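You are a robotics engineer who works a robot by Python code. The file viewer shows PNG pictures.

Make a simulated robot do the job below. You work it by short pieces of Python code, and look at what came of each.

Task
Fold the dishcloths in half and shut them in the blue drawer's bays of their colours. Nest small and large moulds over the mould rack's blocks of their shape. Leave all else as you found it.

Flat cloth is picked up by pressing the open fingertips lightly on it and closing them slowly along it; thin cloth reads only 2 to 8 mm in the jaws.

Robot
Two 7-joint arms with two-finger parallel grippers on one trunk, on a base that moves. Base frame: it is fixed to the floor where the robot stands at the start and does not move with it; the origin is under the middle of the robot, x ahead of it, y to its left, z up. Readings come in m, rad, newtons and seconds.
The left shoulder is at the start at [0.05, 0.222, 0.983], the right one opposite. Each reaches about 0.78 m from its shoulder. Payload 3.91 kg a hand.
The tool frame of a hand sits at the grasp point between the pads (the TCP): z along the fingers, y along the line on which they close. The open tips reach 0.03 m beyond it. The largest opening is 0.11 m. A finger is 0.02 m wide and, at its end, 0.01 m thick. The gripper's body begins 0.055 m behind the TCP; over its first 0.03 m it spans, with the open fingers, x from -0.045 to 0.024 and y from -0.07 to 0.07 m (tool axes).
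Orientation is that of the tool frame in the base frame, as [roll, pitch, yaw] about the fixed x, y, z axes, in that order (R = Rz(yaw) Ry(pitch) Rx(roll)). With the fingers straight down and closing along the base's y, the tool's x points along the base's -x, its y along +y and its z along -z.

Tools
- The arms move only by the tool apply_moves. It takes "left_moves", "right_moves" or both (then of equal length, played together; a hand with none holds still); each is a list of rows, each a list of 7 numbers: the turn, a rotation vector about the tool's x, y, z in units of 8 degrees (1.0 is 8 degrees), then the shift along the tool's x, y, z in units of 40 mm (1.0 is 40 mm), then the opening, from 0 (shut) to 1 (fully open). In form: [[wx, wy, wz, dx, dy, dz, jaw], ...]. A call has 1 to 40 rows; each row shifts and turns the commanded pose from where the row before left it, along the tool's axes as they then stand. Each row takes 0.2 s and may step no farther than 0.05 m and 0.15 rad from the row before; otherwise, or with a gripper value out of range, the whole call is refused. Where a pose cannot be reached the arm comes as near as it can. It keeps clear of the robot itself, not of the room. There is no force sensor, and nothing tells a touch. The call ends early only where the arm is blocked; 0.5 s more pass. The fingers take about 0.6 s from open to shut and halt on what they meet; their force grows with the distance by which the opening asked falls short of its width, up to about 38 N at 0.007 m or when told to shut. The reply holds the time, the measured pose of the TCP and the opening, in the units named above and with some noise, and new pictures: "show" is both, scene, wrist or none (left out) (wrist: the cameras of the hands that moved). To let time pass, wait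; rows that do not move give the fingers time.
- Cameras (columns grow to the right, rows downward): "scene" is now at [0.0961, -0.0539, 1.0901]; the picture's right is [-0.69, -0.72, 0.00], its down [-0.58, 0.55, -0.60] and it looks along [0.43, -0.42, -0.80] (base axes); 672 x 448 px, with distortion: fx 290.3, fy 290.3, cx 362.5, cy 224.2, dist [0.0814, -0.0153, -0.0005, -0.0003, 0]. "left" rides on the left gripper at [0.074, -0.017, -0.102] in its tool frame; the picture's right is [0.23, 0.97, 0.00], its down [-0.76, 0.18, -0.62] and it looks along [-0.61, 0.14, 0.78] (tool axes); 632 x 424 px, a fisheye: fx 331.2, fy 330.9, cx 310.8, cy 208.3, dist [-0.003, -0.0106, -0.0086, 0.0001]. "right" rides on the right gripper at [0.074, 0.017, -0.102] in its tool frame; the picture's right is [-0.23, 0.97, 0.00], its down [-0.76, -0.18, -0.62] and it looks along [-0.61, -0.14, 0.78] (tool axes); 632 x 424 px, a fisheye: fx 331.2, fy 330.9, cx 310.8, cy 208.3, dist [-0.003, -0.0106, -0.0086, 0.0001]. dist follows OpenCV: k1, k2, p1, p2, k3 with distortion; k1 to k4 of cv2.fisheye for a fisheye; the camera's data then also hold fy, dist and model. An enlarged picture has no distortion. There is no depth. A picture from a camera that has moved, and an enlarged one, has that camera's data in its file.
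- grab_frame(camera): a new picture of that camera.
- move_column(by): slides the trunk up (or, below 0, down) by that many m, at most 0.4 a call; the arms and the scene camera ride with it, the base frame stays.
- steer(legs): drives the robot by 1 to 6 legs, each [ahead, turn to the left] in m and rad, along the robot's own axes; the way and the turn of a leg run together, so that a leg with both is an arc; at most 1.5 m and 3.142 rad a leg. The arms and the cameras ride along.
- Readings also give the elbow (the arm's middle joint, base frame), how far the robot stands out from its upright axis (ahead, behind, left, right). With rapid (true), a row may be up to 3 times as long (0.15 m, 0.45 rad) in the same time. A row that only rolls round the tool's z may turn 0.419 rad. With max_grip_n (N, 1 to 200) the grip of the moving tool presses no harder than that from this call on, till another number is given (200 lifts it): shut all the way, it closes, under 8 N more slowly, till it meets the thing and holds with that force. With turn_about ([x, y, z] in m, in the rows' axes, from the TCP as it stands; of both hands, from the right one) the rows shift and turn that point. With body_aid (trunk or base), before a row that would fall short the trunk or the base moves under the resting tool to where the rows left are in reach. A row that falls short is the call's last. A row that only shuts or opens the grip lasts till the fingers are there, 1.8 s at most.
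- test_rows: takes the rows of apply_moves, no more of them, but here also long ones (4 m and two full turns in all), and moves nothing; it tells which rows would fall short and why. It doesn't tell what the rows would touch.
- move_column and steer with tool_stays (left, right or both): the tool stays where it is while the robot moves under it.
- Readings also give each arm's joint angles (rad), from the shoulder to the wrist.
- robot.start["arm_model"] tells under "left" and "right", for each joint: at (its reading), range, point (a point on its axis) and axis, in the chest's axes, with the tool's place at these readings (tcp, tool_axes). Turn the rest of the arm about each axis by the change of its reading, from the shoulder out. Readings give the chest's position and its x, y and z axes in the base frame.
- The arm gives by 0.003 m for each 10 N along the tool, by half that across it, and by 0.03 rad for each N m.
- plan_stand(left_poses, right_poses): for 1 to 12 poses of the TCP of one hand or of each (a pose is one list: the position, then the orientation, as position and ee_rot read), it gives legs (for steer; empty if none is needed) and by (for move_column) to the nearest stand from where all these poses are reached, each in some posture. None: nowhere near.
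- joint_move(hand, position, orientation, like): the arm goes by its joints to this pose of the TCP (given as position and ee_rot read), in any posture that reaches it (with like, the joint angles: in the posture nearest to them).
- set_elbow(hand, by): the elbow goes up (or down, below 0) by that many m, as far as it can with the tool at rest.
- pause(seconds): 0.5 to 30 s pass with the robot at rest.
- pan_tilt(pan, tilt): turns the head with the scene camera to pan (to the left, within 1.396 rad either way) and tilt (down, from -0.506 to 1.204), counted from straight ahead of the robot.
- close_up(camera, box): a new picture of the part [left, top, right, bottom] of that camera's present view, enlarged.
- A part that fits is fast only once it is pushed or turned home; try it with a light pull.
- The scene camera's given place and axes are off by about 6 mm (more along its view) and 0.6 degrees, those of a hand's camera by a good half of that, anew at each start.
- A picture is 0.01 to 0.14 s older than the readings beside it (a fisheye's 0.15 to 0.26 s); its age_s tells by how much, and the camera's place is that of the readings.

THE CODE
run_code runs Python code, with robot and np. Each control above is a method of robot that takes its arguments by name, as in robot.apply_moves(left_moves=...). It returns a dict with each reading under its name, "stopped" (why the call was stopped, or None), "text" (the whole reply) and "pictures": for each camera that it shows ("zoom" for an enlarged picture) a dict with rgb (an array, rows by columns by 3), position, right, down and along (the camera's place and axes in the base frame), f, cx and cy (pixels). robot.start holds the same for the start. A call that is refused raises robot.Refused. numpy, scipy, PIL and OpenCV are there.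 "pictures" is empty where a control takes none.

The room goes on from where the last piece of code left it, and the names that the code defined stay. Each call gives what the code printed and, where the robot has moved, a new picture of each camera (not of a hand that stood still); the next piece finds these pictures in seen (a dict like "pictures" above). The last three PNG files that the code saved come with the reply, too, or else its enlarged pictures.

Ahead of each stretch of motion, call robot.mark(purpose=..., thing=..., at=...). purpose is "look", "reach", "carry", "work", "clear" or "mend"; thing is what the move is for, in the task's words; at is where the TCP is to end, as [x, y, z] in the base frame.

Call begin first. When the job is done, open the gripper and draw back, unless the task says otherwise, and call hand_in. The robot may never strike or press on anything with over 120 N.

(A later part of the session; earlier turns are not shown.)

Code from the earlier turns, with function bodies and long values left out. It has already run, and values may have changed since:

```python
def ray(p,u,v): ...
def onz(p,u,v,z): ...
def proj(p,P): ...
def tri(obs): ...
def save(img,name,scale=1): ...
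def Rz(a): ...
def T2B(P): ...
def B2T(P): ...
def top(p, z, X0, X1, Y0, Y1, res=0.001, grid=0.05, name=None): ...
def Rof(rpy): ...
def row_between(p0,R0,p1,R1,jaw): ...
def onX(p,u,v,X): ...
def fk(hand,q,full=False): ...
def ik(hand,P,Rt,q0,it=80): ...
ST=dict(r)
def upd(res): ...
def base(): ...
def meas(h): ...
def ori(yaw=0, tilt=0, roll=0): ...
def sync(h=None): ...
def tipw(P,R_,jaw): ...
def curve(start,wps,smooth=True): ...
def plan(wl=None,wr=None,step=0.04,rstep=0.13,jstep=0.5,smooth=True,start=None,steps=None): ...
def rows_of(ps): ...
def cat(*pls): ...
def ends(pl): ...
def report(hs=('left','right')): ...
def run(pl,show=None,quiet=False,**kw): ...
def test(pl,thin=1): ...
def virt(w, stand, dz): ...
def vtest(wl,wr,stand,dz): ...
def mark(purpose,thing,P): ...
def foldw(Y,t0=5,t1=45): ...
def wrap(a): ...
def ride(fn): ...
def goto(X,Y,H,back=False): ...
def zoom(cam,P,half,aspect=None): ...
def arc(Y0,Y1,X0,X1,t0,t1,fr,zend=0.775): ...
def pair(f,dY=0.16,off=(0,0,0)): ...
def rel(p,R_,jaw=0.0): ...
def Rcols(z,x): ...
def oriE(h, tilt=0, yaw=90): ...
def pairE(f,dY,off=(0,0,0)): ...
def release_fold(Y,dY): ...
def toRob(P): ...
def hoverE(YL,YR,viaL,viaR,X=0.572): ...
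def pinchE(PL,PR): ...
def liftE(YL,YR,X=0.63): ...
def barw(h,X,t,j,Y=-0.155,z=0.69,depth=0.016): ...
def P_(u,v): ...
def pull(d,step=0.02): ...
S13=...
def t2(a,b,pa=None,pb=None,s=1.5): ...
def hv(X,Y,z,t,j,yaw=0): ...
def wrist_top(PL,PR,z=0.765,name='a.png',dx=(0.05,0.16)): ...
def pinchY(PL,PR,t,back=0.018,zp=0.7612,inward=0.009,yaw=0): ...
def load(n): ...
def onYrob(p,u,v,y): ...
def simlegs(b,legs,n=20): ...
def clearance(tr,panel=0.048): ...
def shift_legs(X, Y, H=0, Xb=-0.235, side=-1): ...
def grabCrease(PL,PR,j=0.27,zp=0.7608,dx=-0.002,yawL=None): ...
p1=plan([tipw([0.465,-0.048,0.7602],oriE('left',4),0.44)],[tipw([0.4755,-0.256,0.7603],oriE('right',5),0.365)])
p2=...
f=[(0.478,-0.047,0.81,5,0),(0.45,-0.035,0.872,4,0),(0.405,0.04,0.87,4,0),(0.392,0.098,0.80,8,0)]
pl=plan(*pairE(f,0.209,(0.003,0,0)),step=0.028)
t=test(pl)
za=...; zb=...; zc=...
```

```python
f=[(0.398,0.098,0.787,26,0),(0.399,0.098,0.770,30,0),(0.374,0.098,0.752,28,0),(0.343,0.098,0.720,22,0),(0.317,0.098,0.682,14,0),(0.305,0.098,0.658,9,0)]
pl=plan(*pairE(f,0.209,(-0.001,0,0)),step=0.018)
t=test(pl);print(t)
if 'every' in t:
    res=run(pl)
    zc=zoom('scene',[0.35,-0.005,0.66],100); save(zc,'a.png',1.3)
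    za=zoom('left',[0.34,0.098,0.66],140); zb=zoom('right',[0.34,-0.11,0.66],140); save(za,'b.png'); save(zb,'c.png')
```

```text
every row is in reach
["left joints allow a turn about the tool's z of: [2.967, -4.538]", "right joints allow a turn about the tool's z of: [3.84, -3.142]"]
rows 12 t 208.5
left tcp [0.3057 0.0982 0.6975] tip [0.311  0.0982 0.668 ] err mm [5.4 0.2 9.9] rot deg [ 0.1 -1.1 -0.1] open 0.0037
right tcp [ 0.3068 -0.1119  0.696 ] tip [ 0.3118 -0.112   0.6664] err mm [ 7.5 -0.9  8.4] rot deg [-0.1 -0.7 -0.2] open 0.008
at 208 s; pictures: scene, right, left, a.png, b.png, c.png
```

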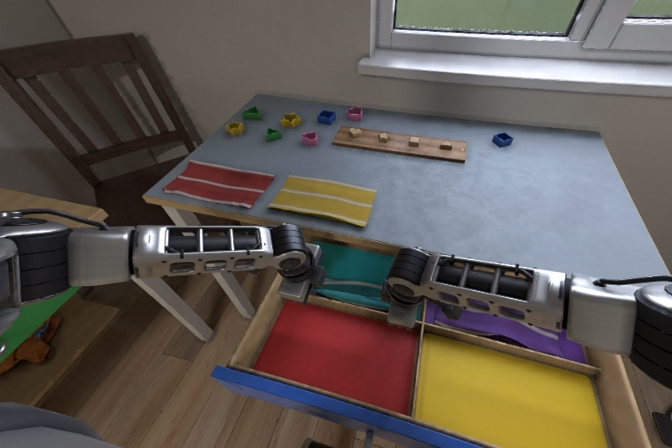

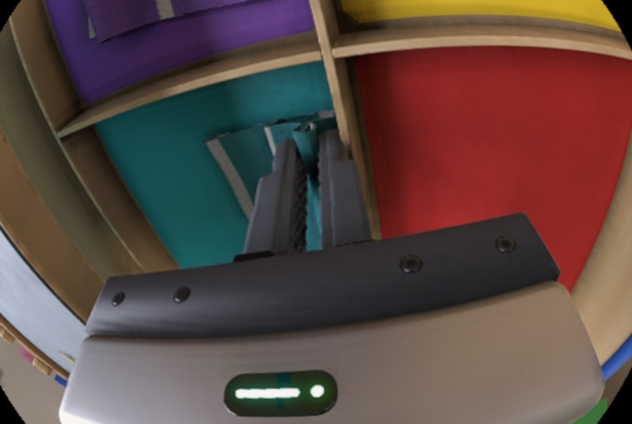

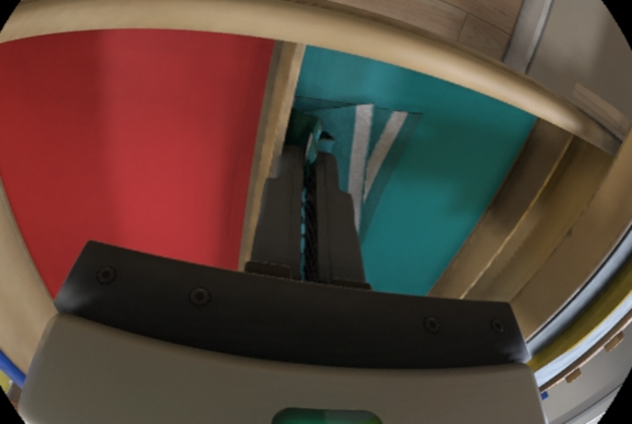

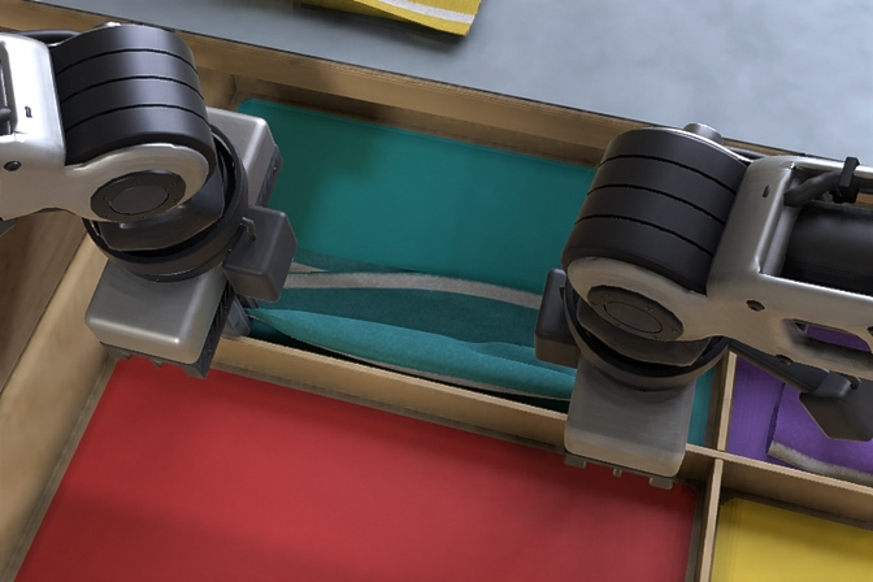

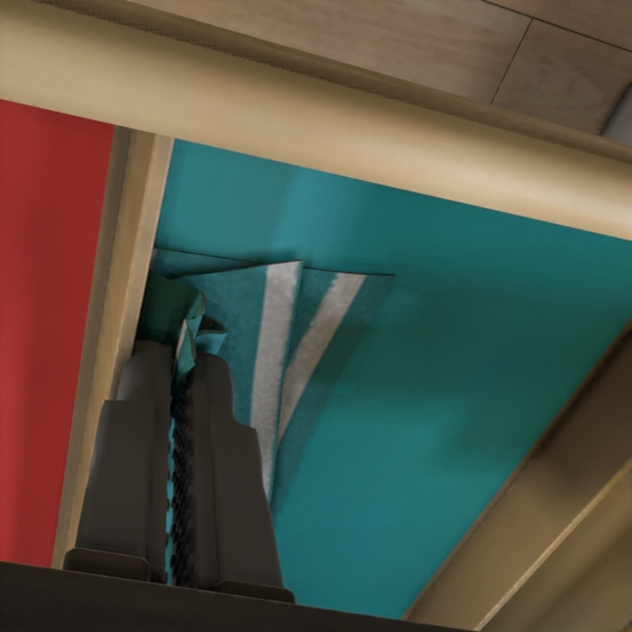

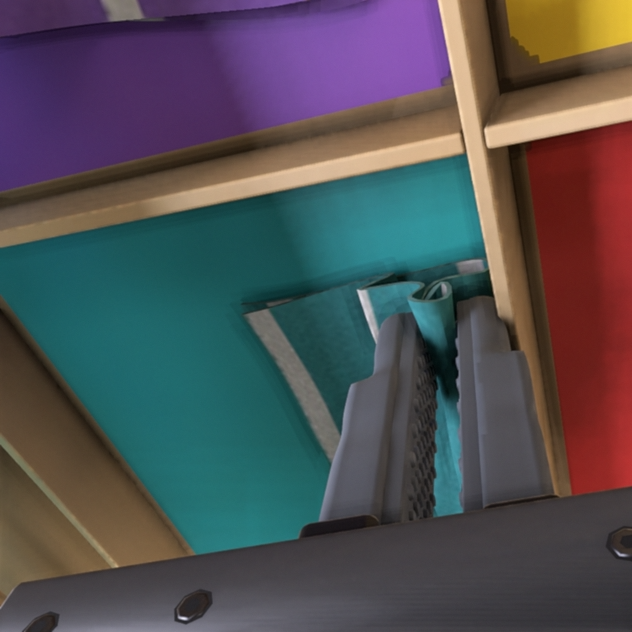

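```python
mark('mend','teal dishcloth',tipw([0.33,0.098,0.69],oriE('left',12),0)[0])
pl=plan(*pairE([(0.317,0.098,0.674,9,0)],0.209,(0.0,0,0)),step=0.02)
res=run(pl)
S14=robot.grab_frame(camera='scene')['pictures']['scene']
i1=top(S14,0.677,-0.05,0.50,-0.58,0.26,0.0007,0.02,'a.png')
i2=top(S14,0.73,-0.05,0.50,-0.58,0.26,0.0007,0.02,'b.png')
i3=top(S13,0.73,-0.05,0.50,-0.58,0.26,0.0007,0.02,'c.png')
print(base(),ST['chest position'],toRob(B2T(ST['chest position'])))
```

```text
["left joints allow a turn about the tool's z of: [2.793, -4.538]", "right joints allow a turn about the tool's z of: [3.84, -2.967]"]
rows 2 t 209.4
left tcp [0.3113 0.0974 0.7049] tip [0.3159 0.0975 0.6753] err mm [-1.  -0.6  1.3] rot deg [ 0.1  0.2 -0.1] open 0.0036
right tcp [ 0.3146 -0.112   0.7011] tip [ 0.3191 -0.1121  0.6715] err mm [ 2.2 -1.  -2.5] rot deg [-0.1  0.2 -0.1] open 0.0087
[-0.1029 -0.118  -0.0205] [-0.1413, -0.0694, 1.1618] [ 0.0015 -0.0023  1.1618]
at 209 s; pictures: scene, right, left, a.png, b.png, c.png
```

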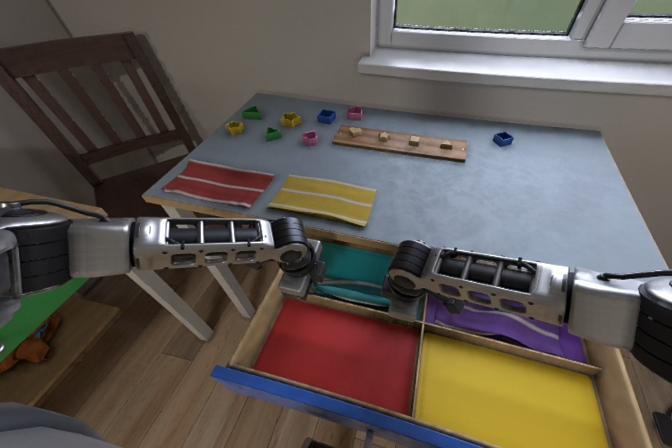

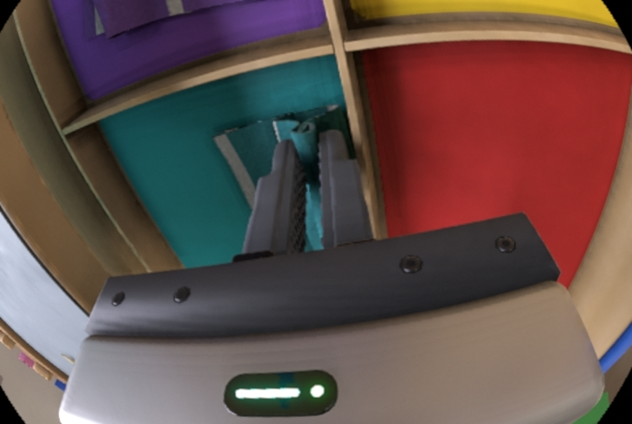

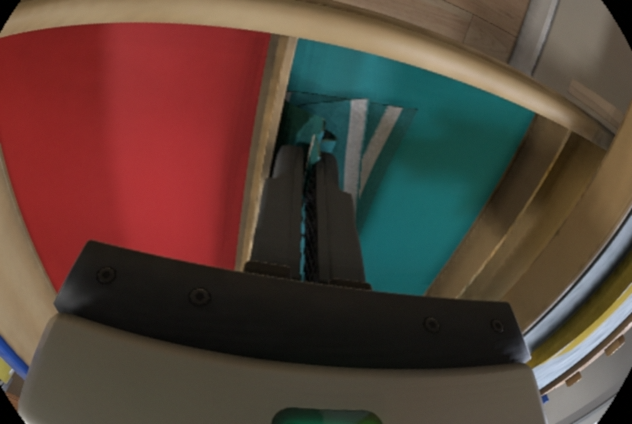

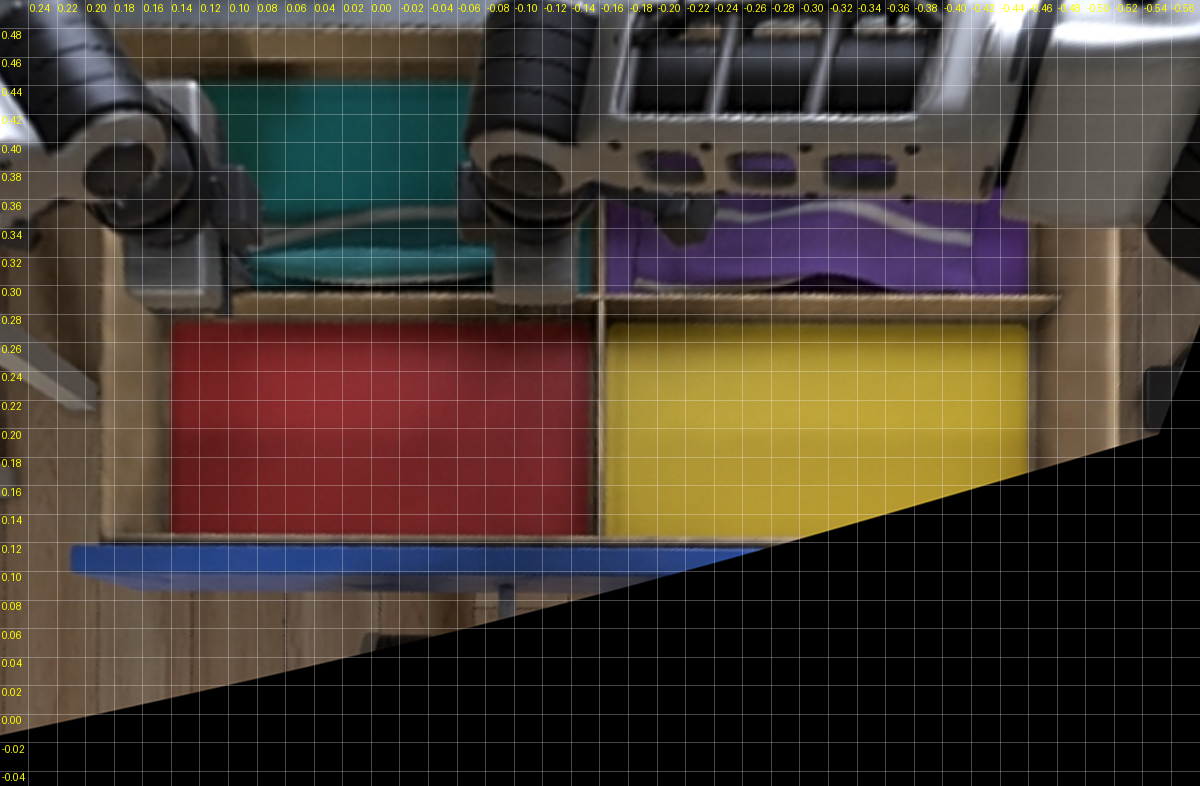

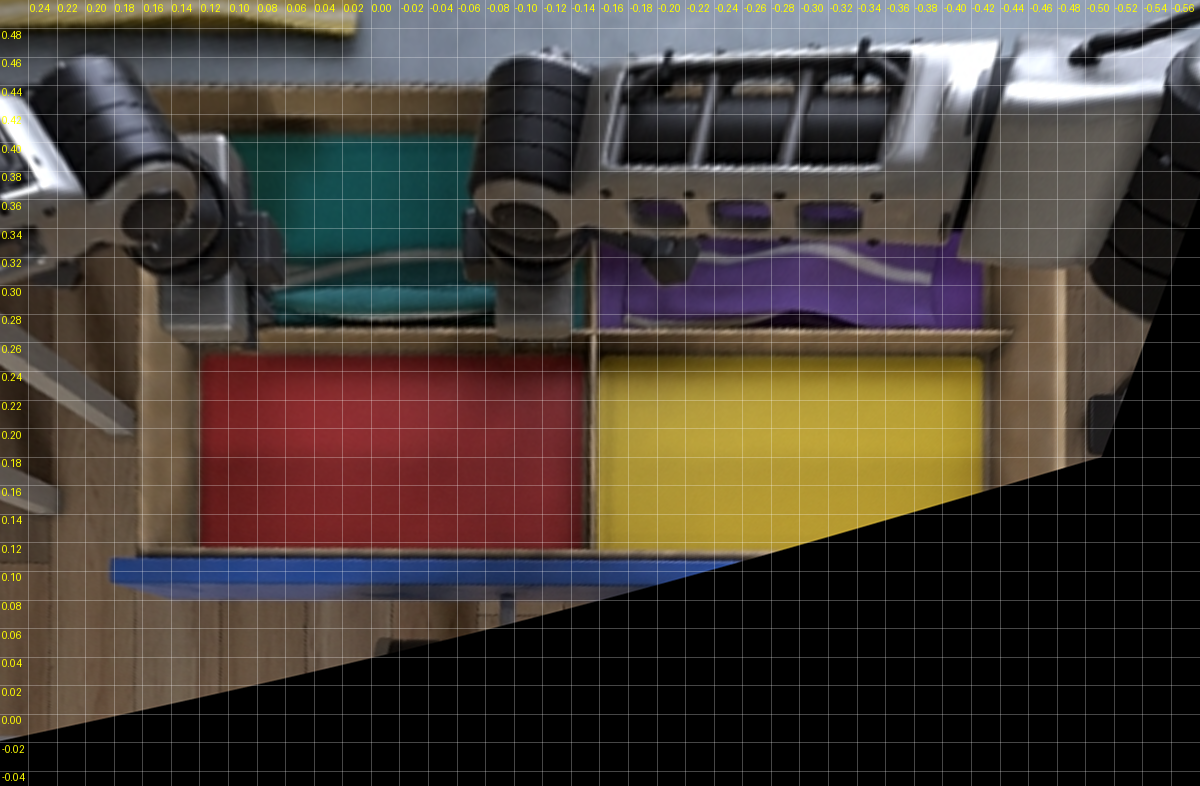

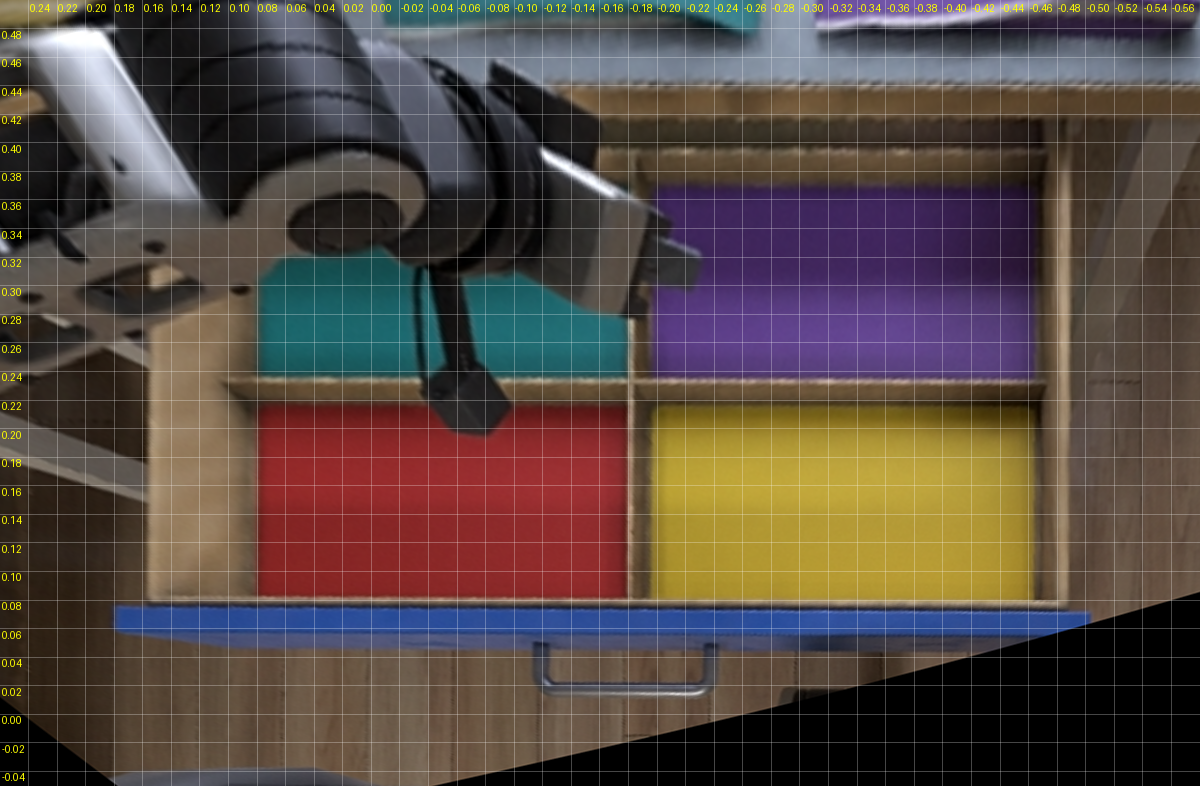

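```python
res=ride(lambda:robot.steer(legs=[[-0.055,0]],tool_stays='both')); print(base()); report()
pl=plan(*pairE([(0.318,0.098,0.667,7,0),(0.305,0.098,0.666,7,0),(0.283,0.098,0.666,7,0)],0.209),step=0.008,smooth=False)
t=test(pl);print(t)
if 'every' in t:
    mark('mend','blue drawer',pl['left'][-1][0])
    res=run(pl)
    S14=robot.grab_frame(camera='scene')['pictures']['scene']
    top(S14,0.73,-0.05,0.50,-0.58,0.26,0.0007,0.02,'b.png')
```

```text
[-0.1551 -0.1221 -0.1923]
left tcp [0.3112 0.0969 0.7049] tip [0.3158 0.0969 0.6753] err mm [0. 0. 0.] rot deg [0. 0. 0.] open 0.0036
right tcp [ 0.314  -0.1096  0.7026] tip [ 0.3186 -0.1097  0.673 ] err mm [0. 0. 0.] rot deg [0. 0. 0.] open 0.0087
every row is in reach
["left joints allow a turn about the tool's z of: [2.618, -4.538]", "right joints allow a turn about the tool's z of: [3.84, -2.793]"]
rows 6 t 212.8
left tcp [0.2778 0.0976 0.6959] tip [0.2816 0.0975 0.6661] err mm [-1.5 -0.4  0.1] rot deg [-0.1 -0.3 -0.1] open 0.0036
right tcp [ 0.2819 -0.1096  0.6975] tip [ 0.2857 -0.1096  0.6677] err mm [2.6 1.4 1.7] rot deg [ 0.1 -0.3 -0. ] open 0.0088
at 213 s; pictures: scene, right, left, b.png
```

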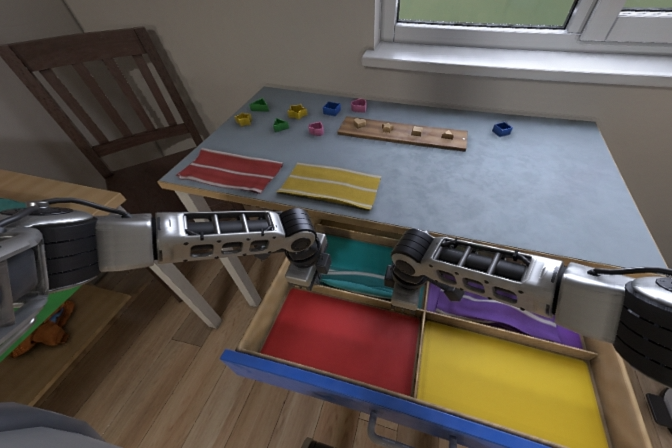

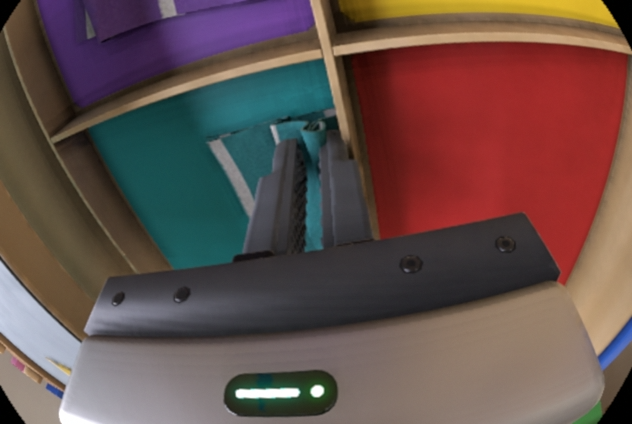

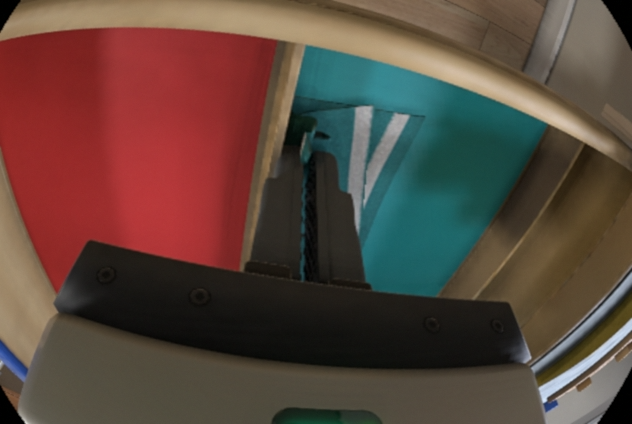

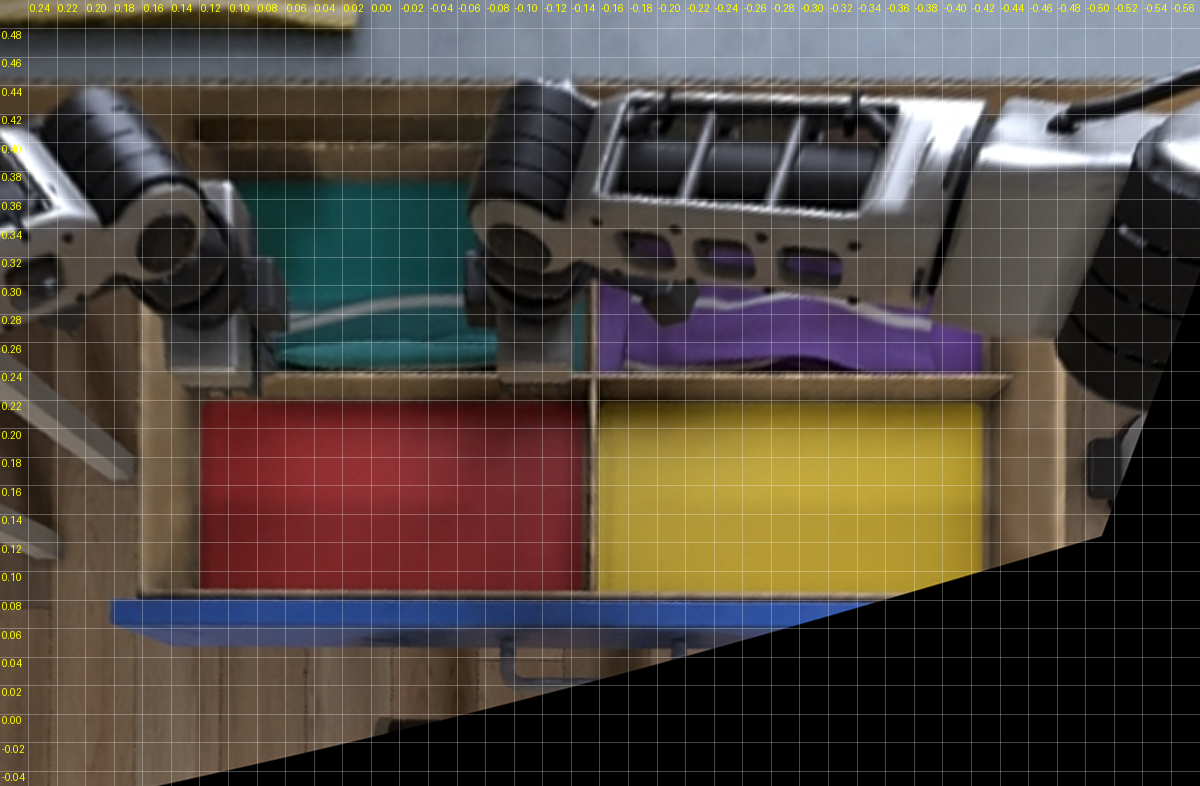

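```python
f=[(0.30,0.098,0.70,7,0),(0.335,0.098,0.76,12,0),(0.378,0.098,0.785,28,0)]
pl=plan(*pairE(f,0.211),step=0.025)
t=test(pl);print(t)
if 'every' in t:
    mark('carry','teal dishcloth',tipw([0.315,0.098,0.66],oriE('left',10),0)[0])
    res=run(pl)
    zc=zoom('scene',[0.39,-0.005,0.73],90); save(zc,'a.png',1.3)
    za=zoom('left',[0.385,0.098,0.74],100); zb=zoom('right',[0.385,-0.11,0.74],100); save(za,'b.png'); save(zb,'c.png')
```

```text
every row is in reach
["left joints allow a turn about the tool's z of: [3.142, -4.712]", "right joints allow a turn about the tool's z of: [4.014, -3.142]"]
rows 7 t 214.5
left tcp [0.3623 0.0983 0.8112] tip [0.3764 0.0983 0.7847] err mm [-1.6  0.3 -0.3] rot deg [-0.1  0.1  0.2] open 0.0036
right tcp [ 0.3627 -0.1133  0.8116] tip [ 0.3769 -0.1131  0.7852] err mm [-1.2 -0.3  0.1] rot deg [ 0.3 -0.2  0.2] open 0.0089
at 216 s; pictures: scene, right, left, a.png, b.png, c.png
```

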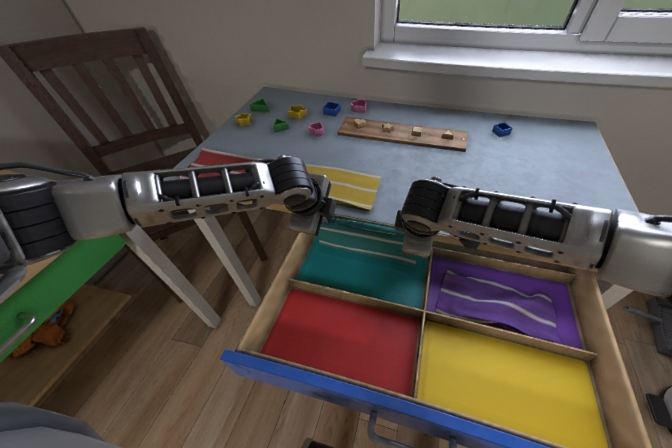

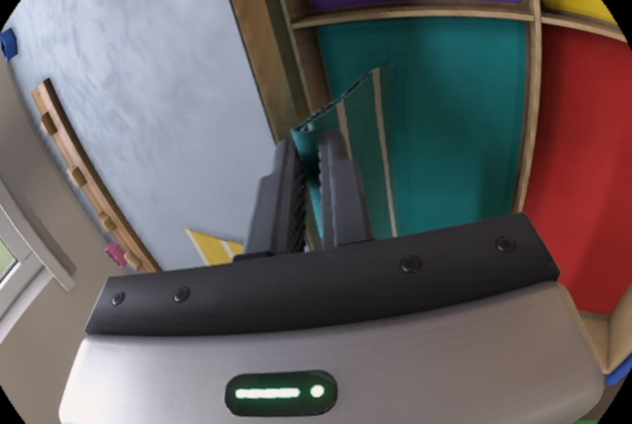

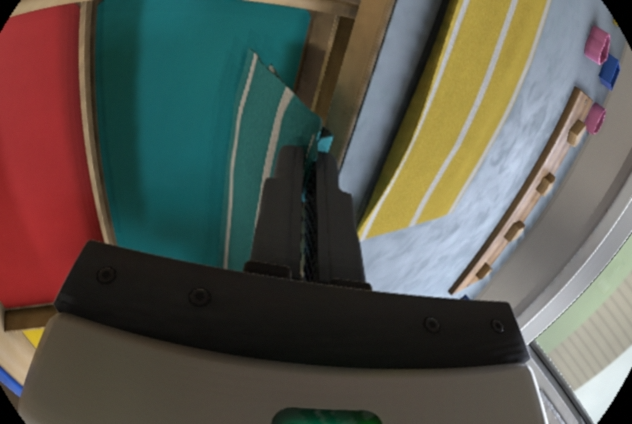

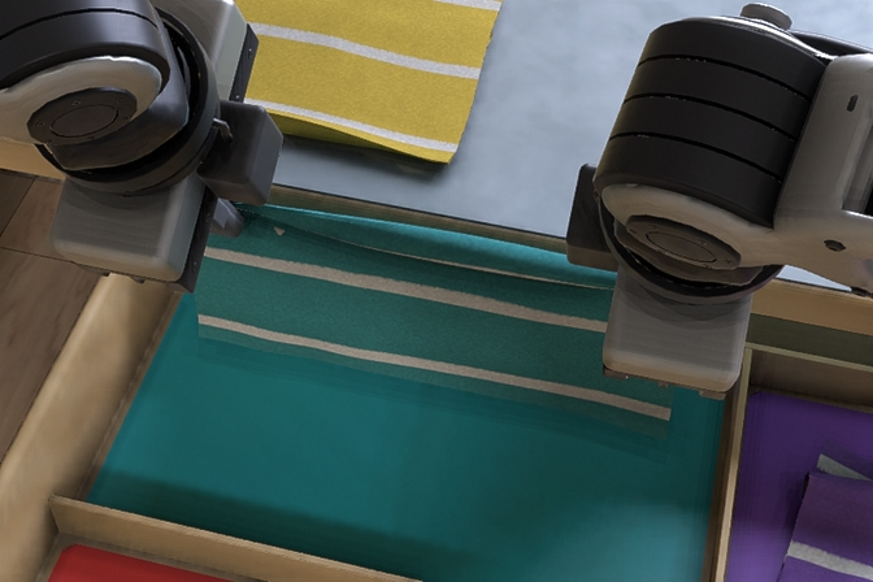

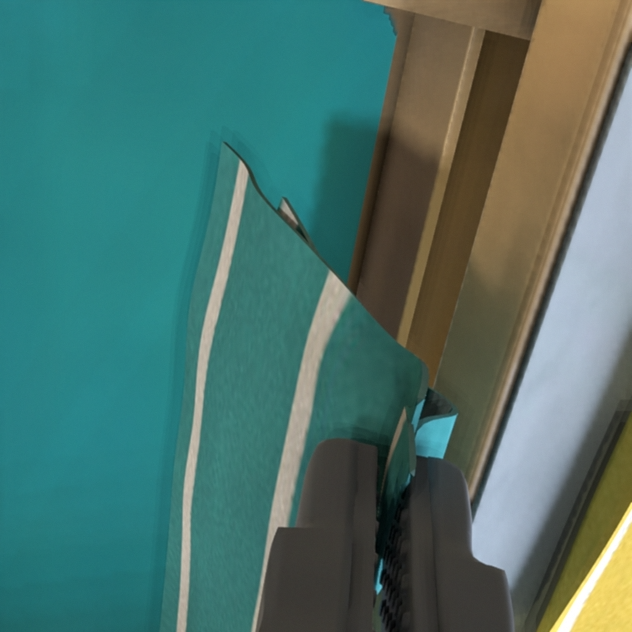

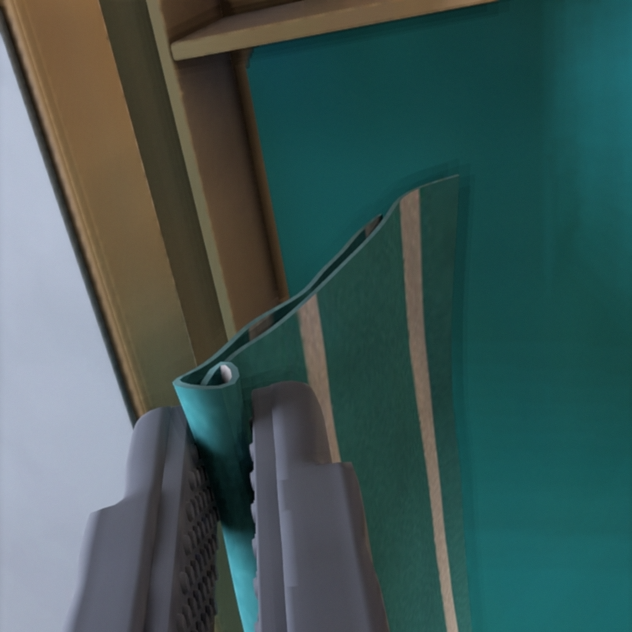

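```python
f=[(0.399,0.098,0.778,34,0),(0.398,0.098,0.764,35,0),(0.387,0.098,0.750,35,0),(0.396,0.098,0.735,36,0),(0.373,0.098,0.713,30,0),(0.337,0.098,0.683,18,0),(0.318,0.098,0.662,10,0)]
pl=plan(*pairE(f,0.211,(-0.001,0,0)),step=0.013)
t=test(pl);print(t)
if 'every' in t:
    res=run(pl)
    zc=zoom('scene',[0.35,-0.005,0.66],90); save(zc,'a.png',1.3)
    za=zoom('left',[0.34,0.098,0.66],130); zb=zoom('right',[0.34,-0.11,0.66],130); save(za,'b.png'); save(zb,'c.png')
```

```text
every row is in reach
["left joints allow a turn about the tool's z of: [2.443, -4.538]", "right joints allow a turn about the tool's z of: [3.84, -2.618]"]
rows 13 t 219.1
left tcp [0.3125 0.0973 0.6907] tip [0.3177 0.0973 0.6612] err mm [-0.3 -0.7 -0.8] rot deg [-0.1 -0.  -0.1] open 0.0036
right tcp [ 0.3113 -0.1136  0.6925] tip [ 0.3164 -0.1136  0.6629] err mm [-0.5 -0.6  1. ] rot deg [-0.2  0.2  0.1] open 0.0089
at 219 s; pictures: scene, right, left, a.png, b.png, c.png
```

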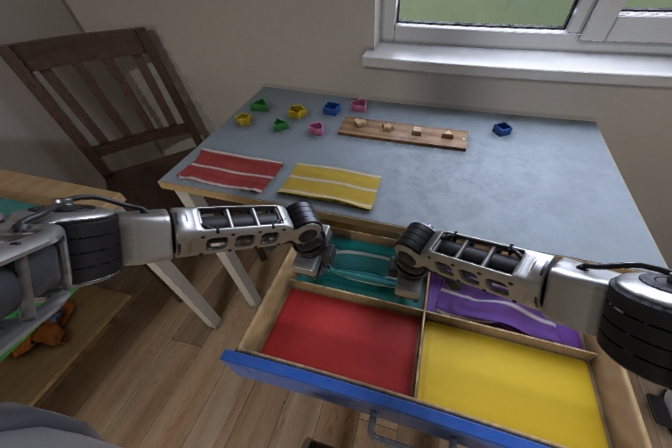

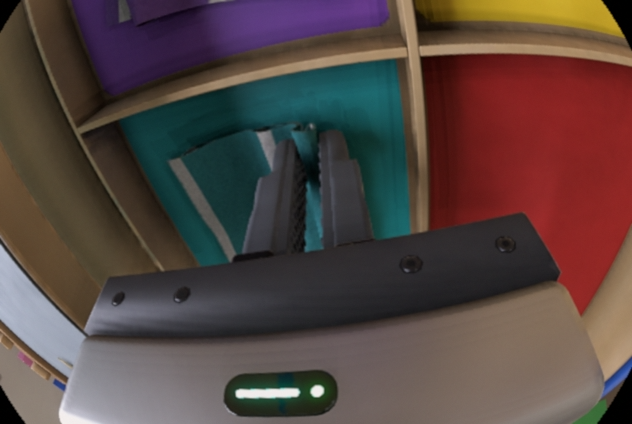

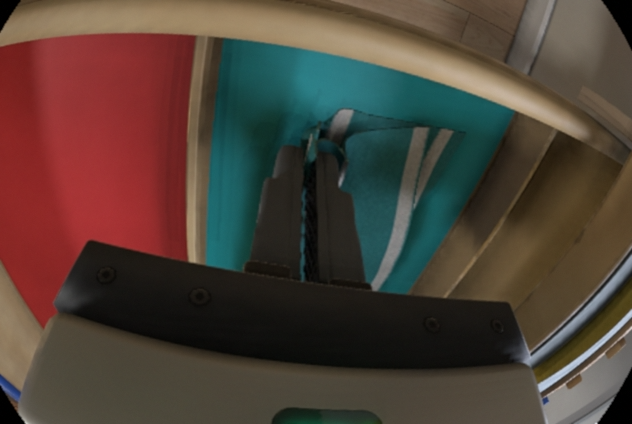

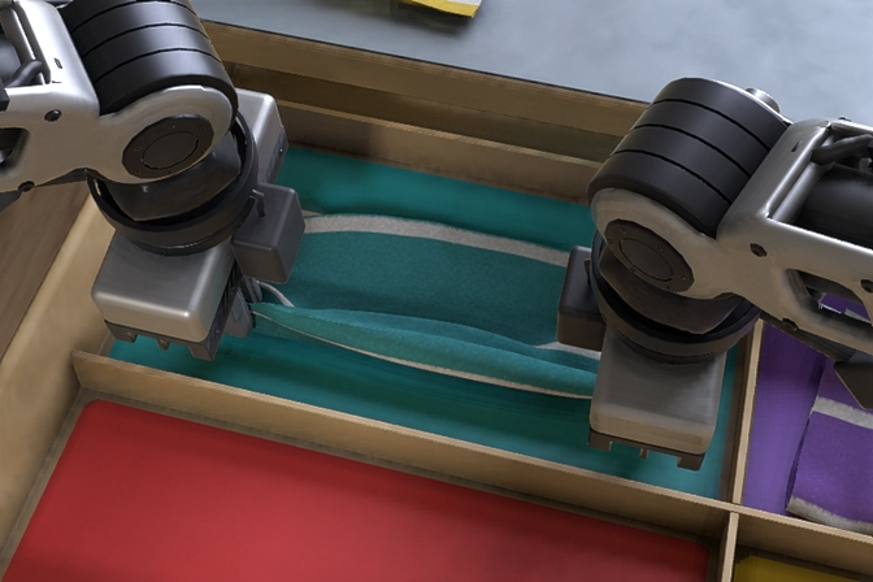

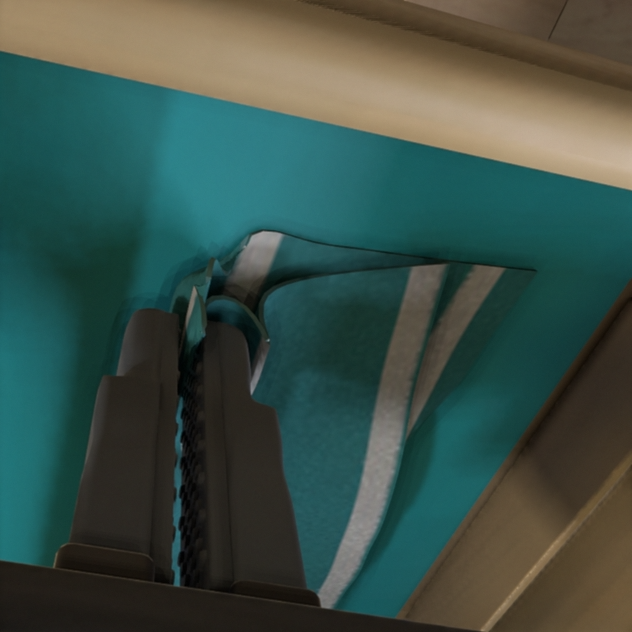

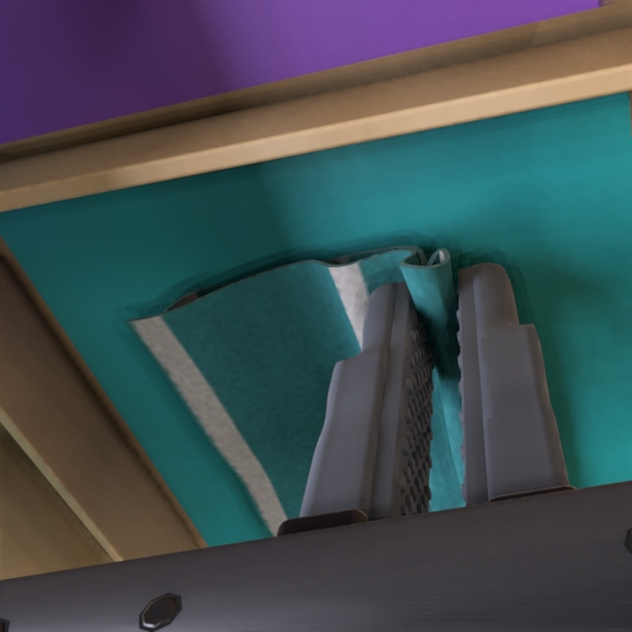

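```python
p1=plan([tipw([0.295,0.099,0.657],oriE('left',8),0)],[tipw([0.301,-0.114,0.658],oriE('right',8),0)],step=0.008)
t=test(p1);print(t)
if 'every' in t:
    res=run(p1)
    zc=zoom('scene',[0.35,-0.005,0.66],90); save(zc,'a.png',1.3)
    za=zoom('left',[0.33,0.098,0.66],130); zb=zoom('right',[0.33,-0.11,0.66],130); save(np.clip(za['rgb']*1.5,0,255),'b.png'); save(np.clip(zb['rgb']*1.3,0,255),'c.png')
```

```text
every row is in reach
["left joints allow a turn about the tool's z of: [2.443, -4.538]", "right joints allow a turn about the tool's z of: [3.84, -2.618]"]
rows 3 t 220.2
left tcp [0.2885 0.0984 0.6876] tip [0.2927 0.0982 0.6579] err mm [-2.4 -0.6  0.9] rot deg [-0.4 -0.2 -0.1] open 0.0037
right tcp [ 0.295  -0.1128  0.6886] tip [ 0.2993 -0.1128  0.6589] err mm [-1.8  1.2  0.9] rot deg [ 0.2 -0.1 -0.3] open 0.0088
at 220 s; pictures: scene, right, left, a.png, b.png, c.png
```

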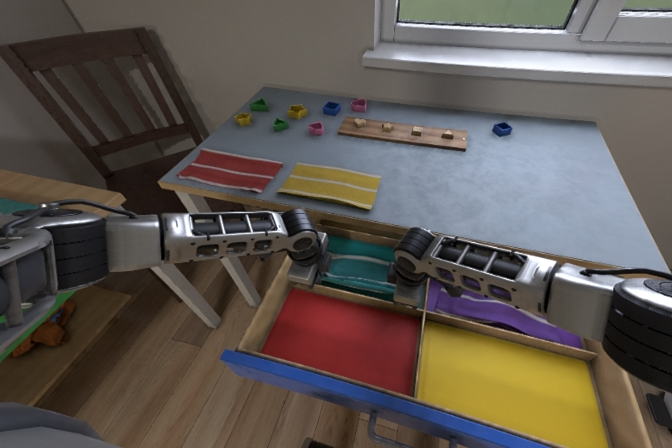

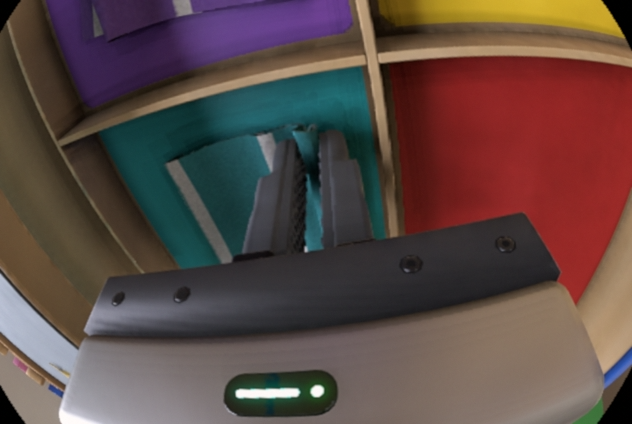

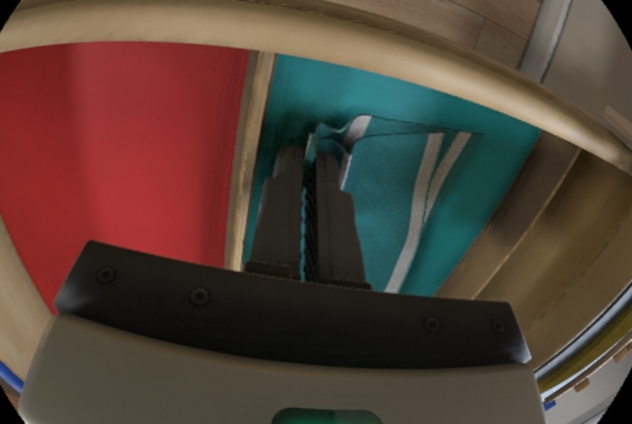

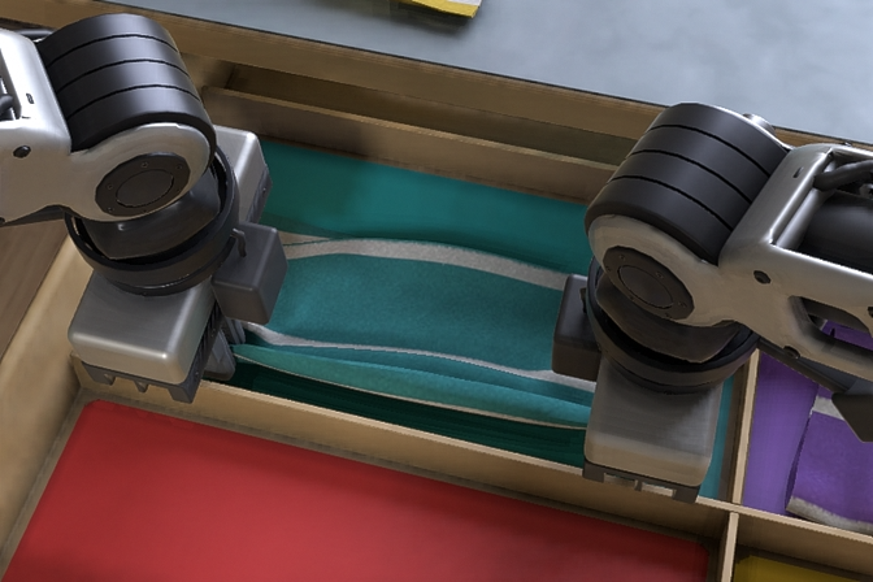

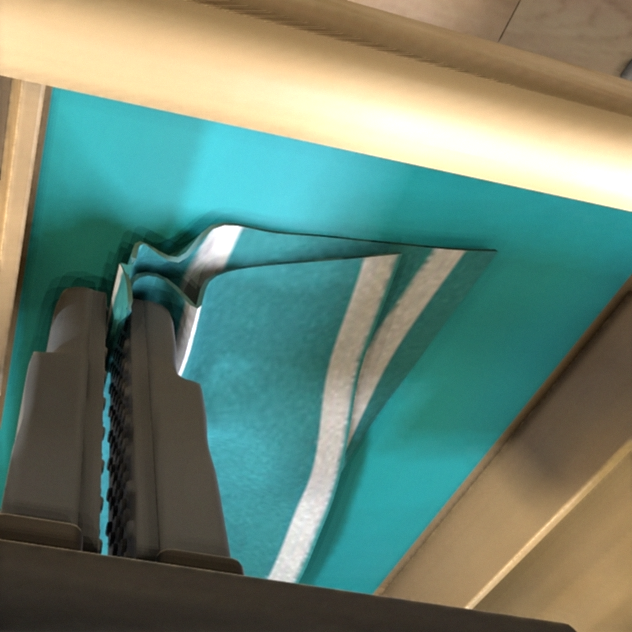

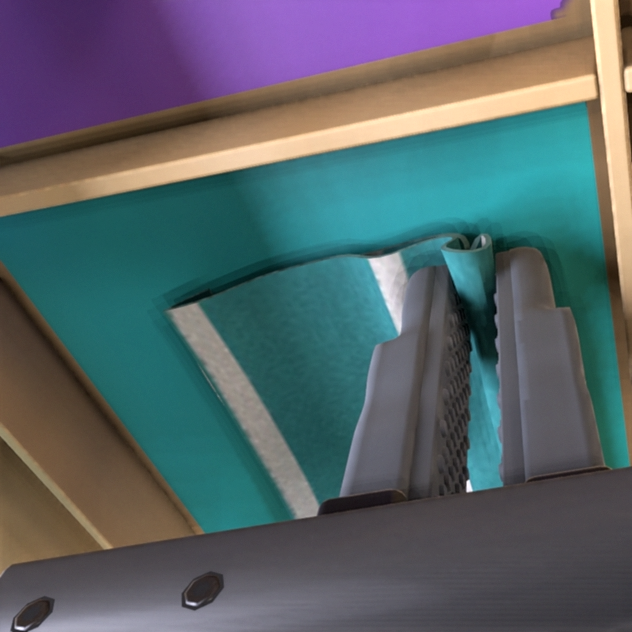

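```python
p2=plan([tipw([0.303,0.099,0.658],oriE('left',4),0.26)],[tipw([0.307,-0.114,0.659],oriE('right',4),0.28)],step=0.003)
p3=plan([tipw([0.305,0.099,0.70],oriE('left',3),0.26),tipw([0.33,0.10,0.755],oriE('left',3),0.3)],[tipw([0.309,-0.114,0.70],oriE('right',3),0.28),tipw([0.33,-0.115,0.755],oriE('right',3),0.3)],steps=[0.015,0.035],start=ends(p2))
t=test(cat(p2,p3));print(t)
if 'every' in t:
    mark('clear','teal dishcloth',p3['left'][-1][0])
    res=run(cat(p2,p3))
    zc=zoom('scene',[0.35,-0.005,0.66],90); save(zc,'a.png',1.3)
    za=zoom('left',[0.33,0.08,0.66],110); zb=zoom('right',[0.33,-0.10,0.66],110); save(np.clip(za['rgb']*1.5,0,255),'b.png'); save(np.clip(zb['rgb']*1.3,0,255),'c.png')
```

```text
every row is in reach
["left joints allow a turn about the tool's z of: [2.269, -4.887]", "right joints allow a turn about the tool's z of: [4.189, -2.443]"]
rows 9 t 222.8
left tcp [0.3262 0.1021 0.7863] tip [0.3277 0.102  0.7563] err mm [-2.3  2.1  1.3] rot deg [-0.3 -0.  -0.2] open 0.0338
right tcp [ 0.3263 -0.1159  0.7846] tip [ 0.3279 -0.1159  0.7546] err mm [-2.1 -0.9 -0.4] rot deg [ 0.1 -0.1  0. ] open 0.0323
at 223 s; pictures: scene, right, left, a.png, b.png, c.png
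```

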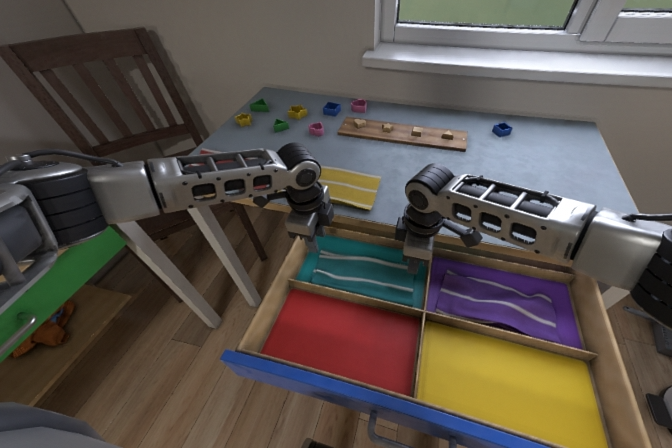

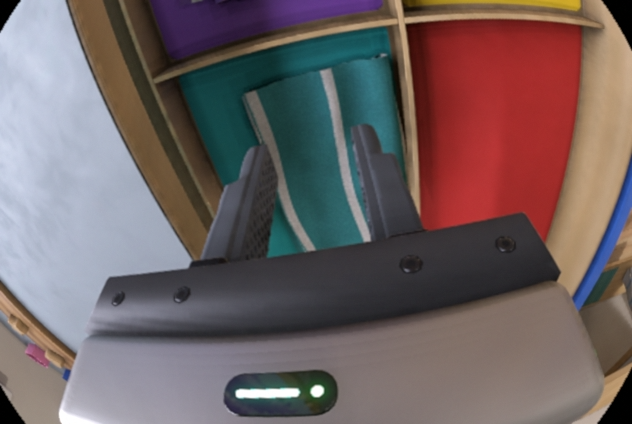

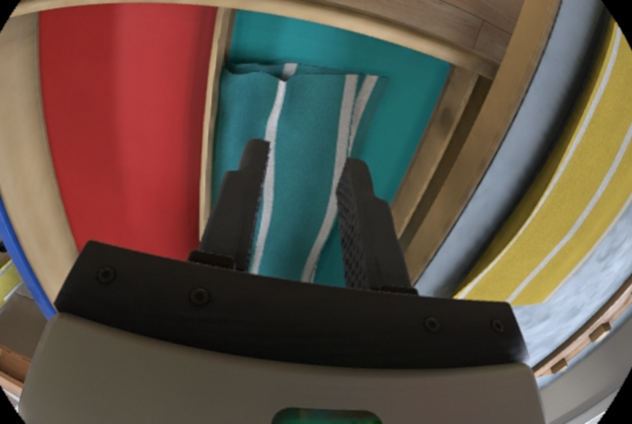

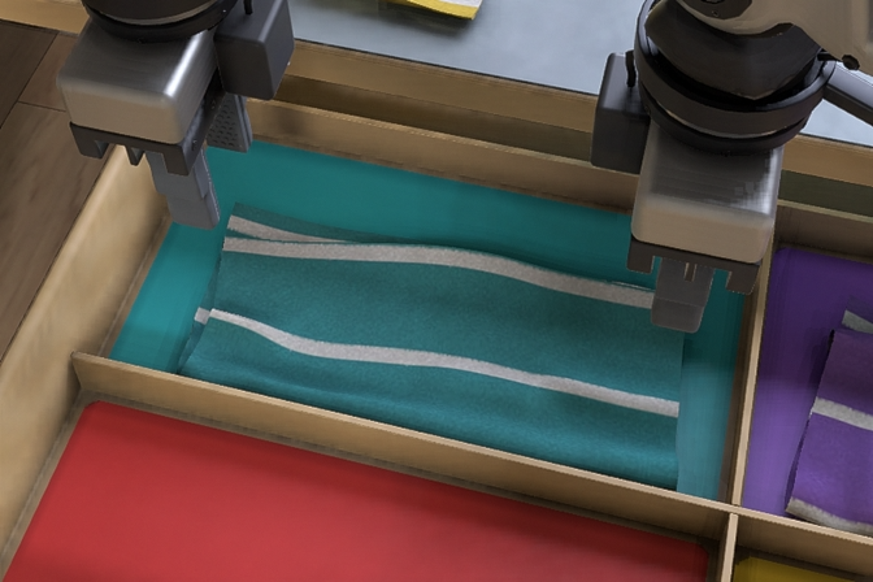

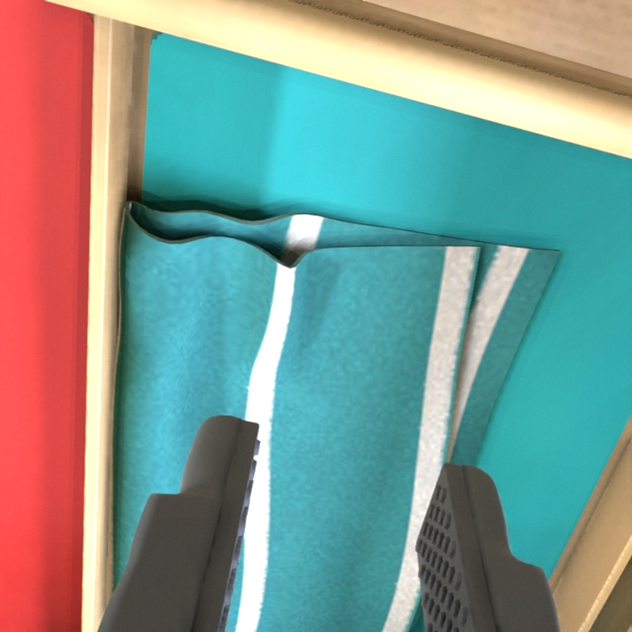

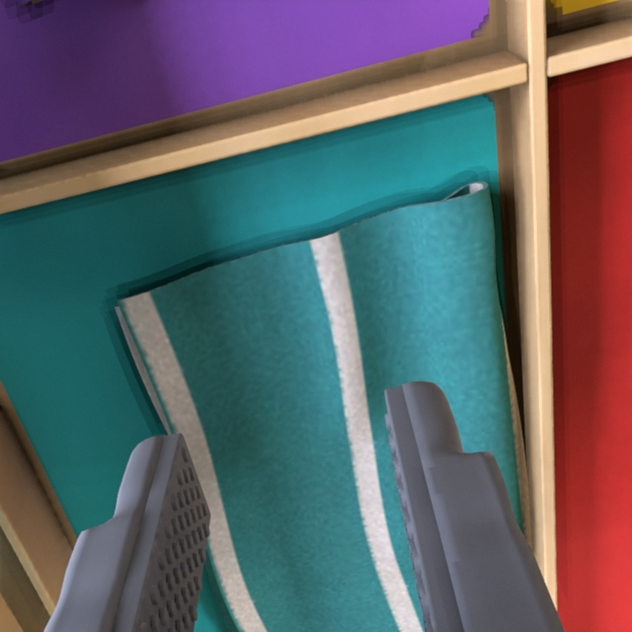

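```python
zp_=zoom('right',[0.37,-0.21,0.66],75); save(np.clip(zp_['rgb']*1.5,0,255),'a.png')
zq=zoom('scene',[0.34,-0.30,0.66],75); save(np.clip(zq['rgb']*1.4,0,255),'b.png',1.4)
S15=robot.grab_frame(camera='scene')['pictures']['scene']
zq2=zoom('scene',[0.51,0.28,0.76],125); top(zq2,0.764,0.40,0.64,-0.03,0.60,0.0005,0.02,'c.png')
```

```text
at 223 s; pictures: a.png, b.png, c.png
```

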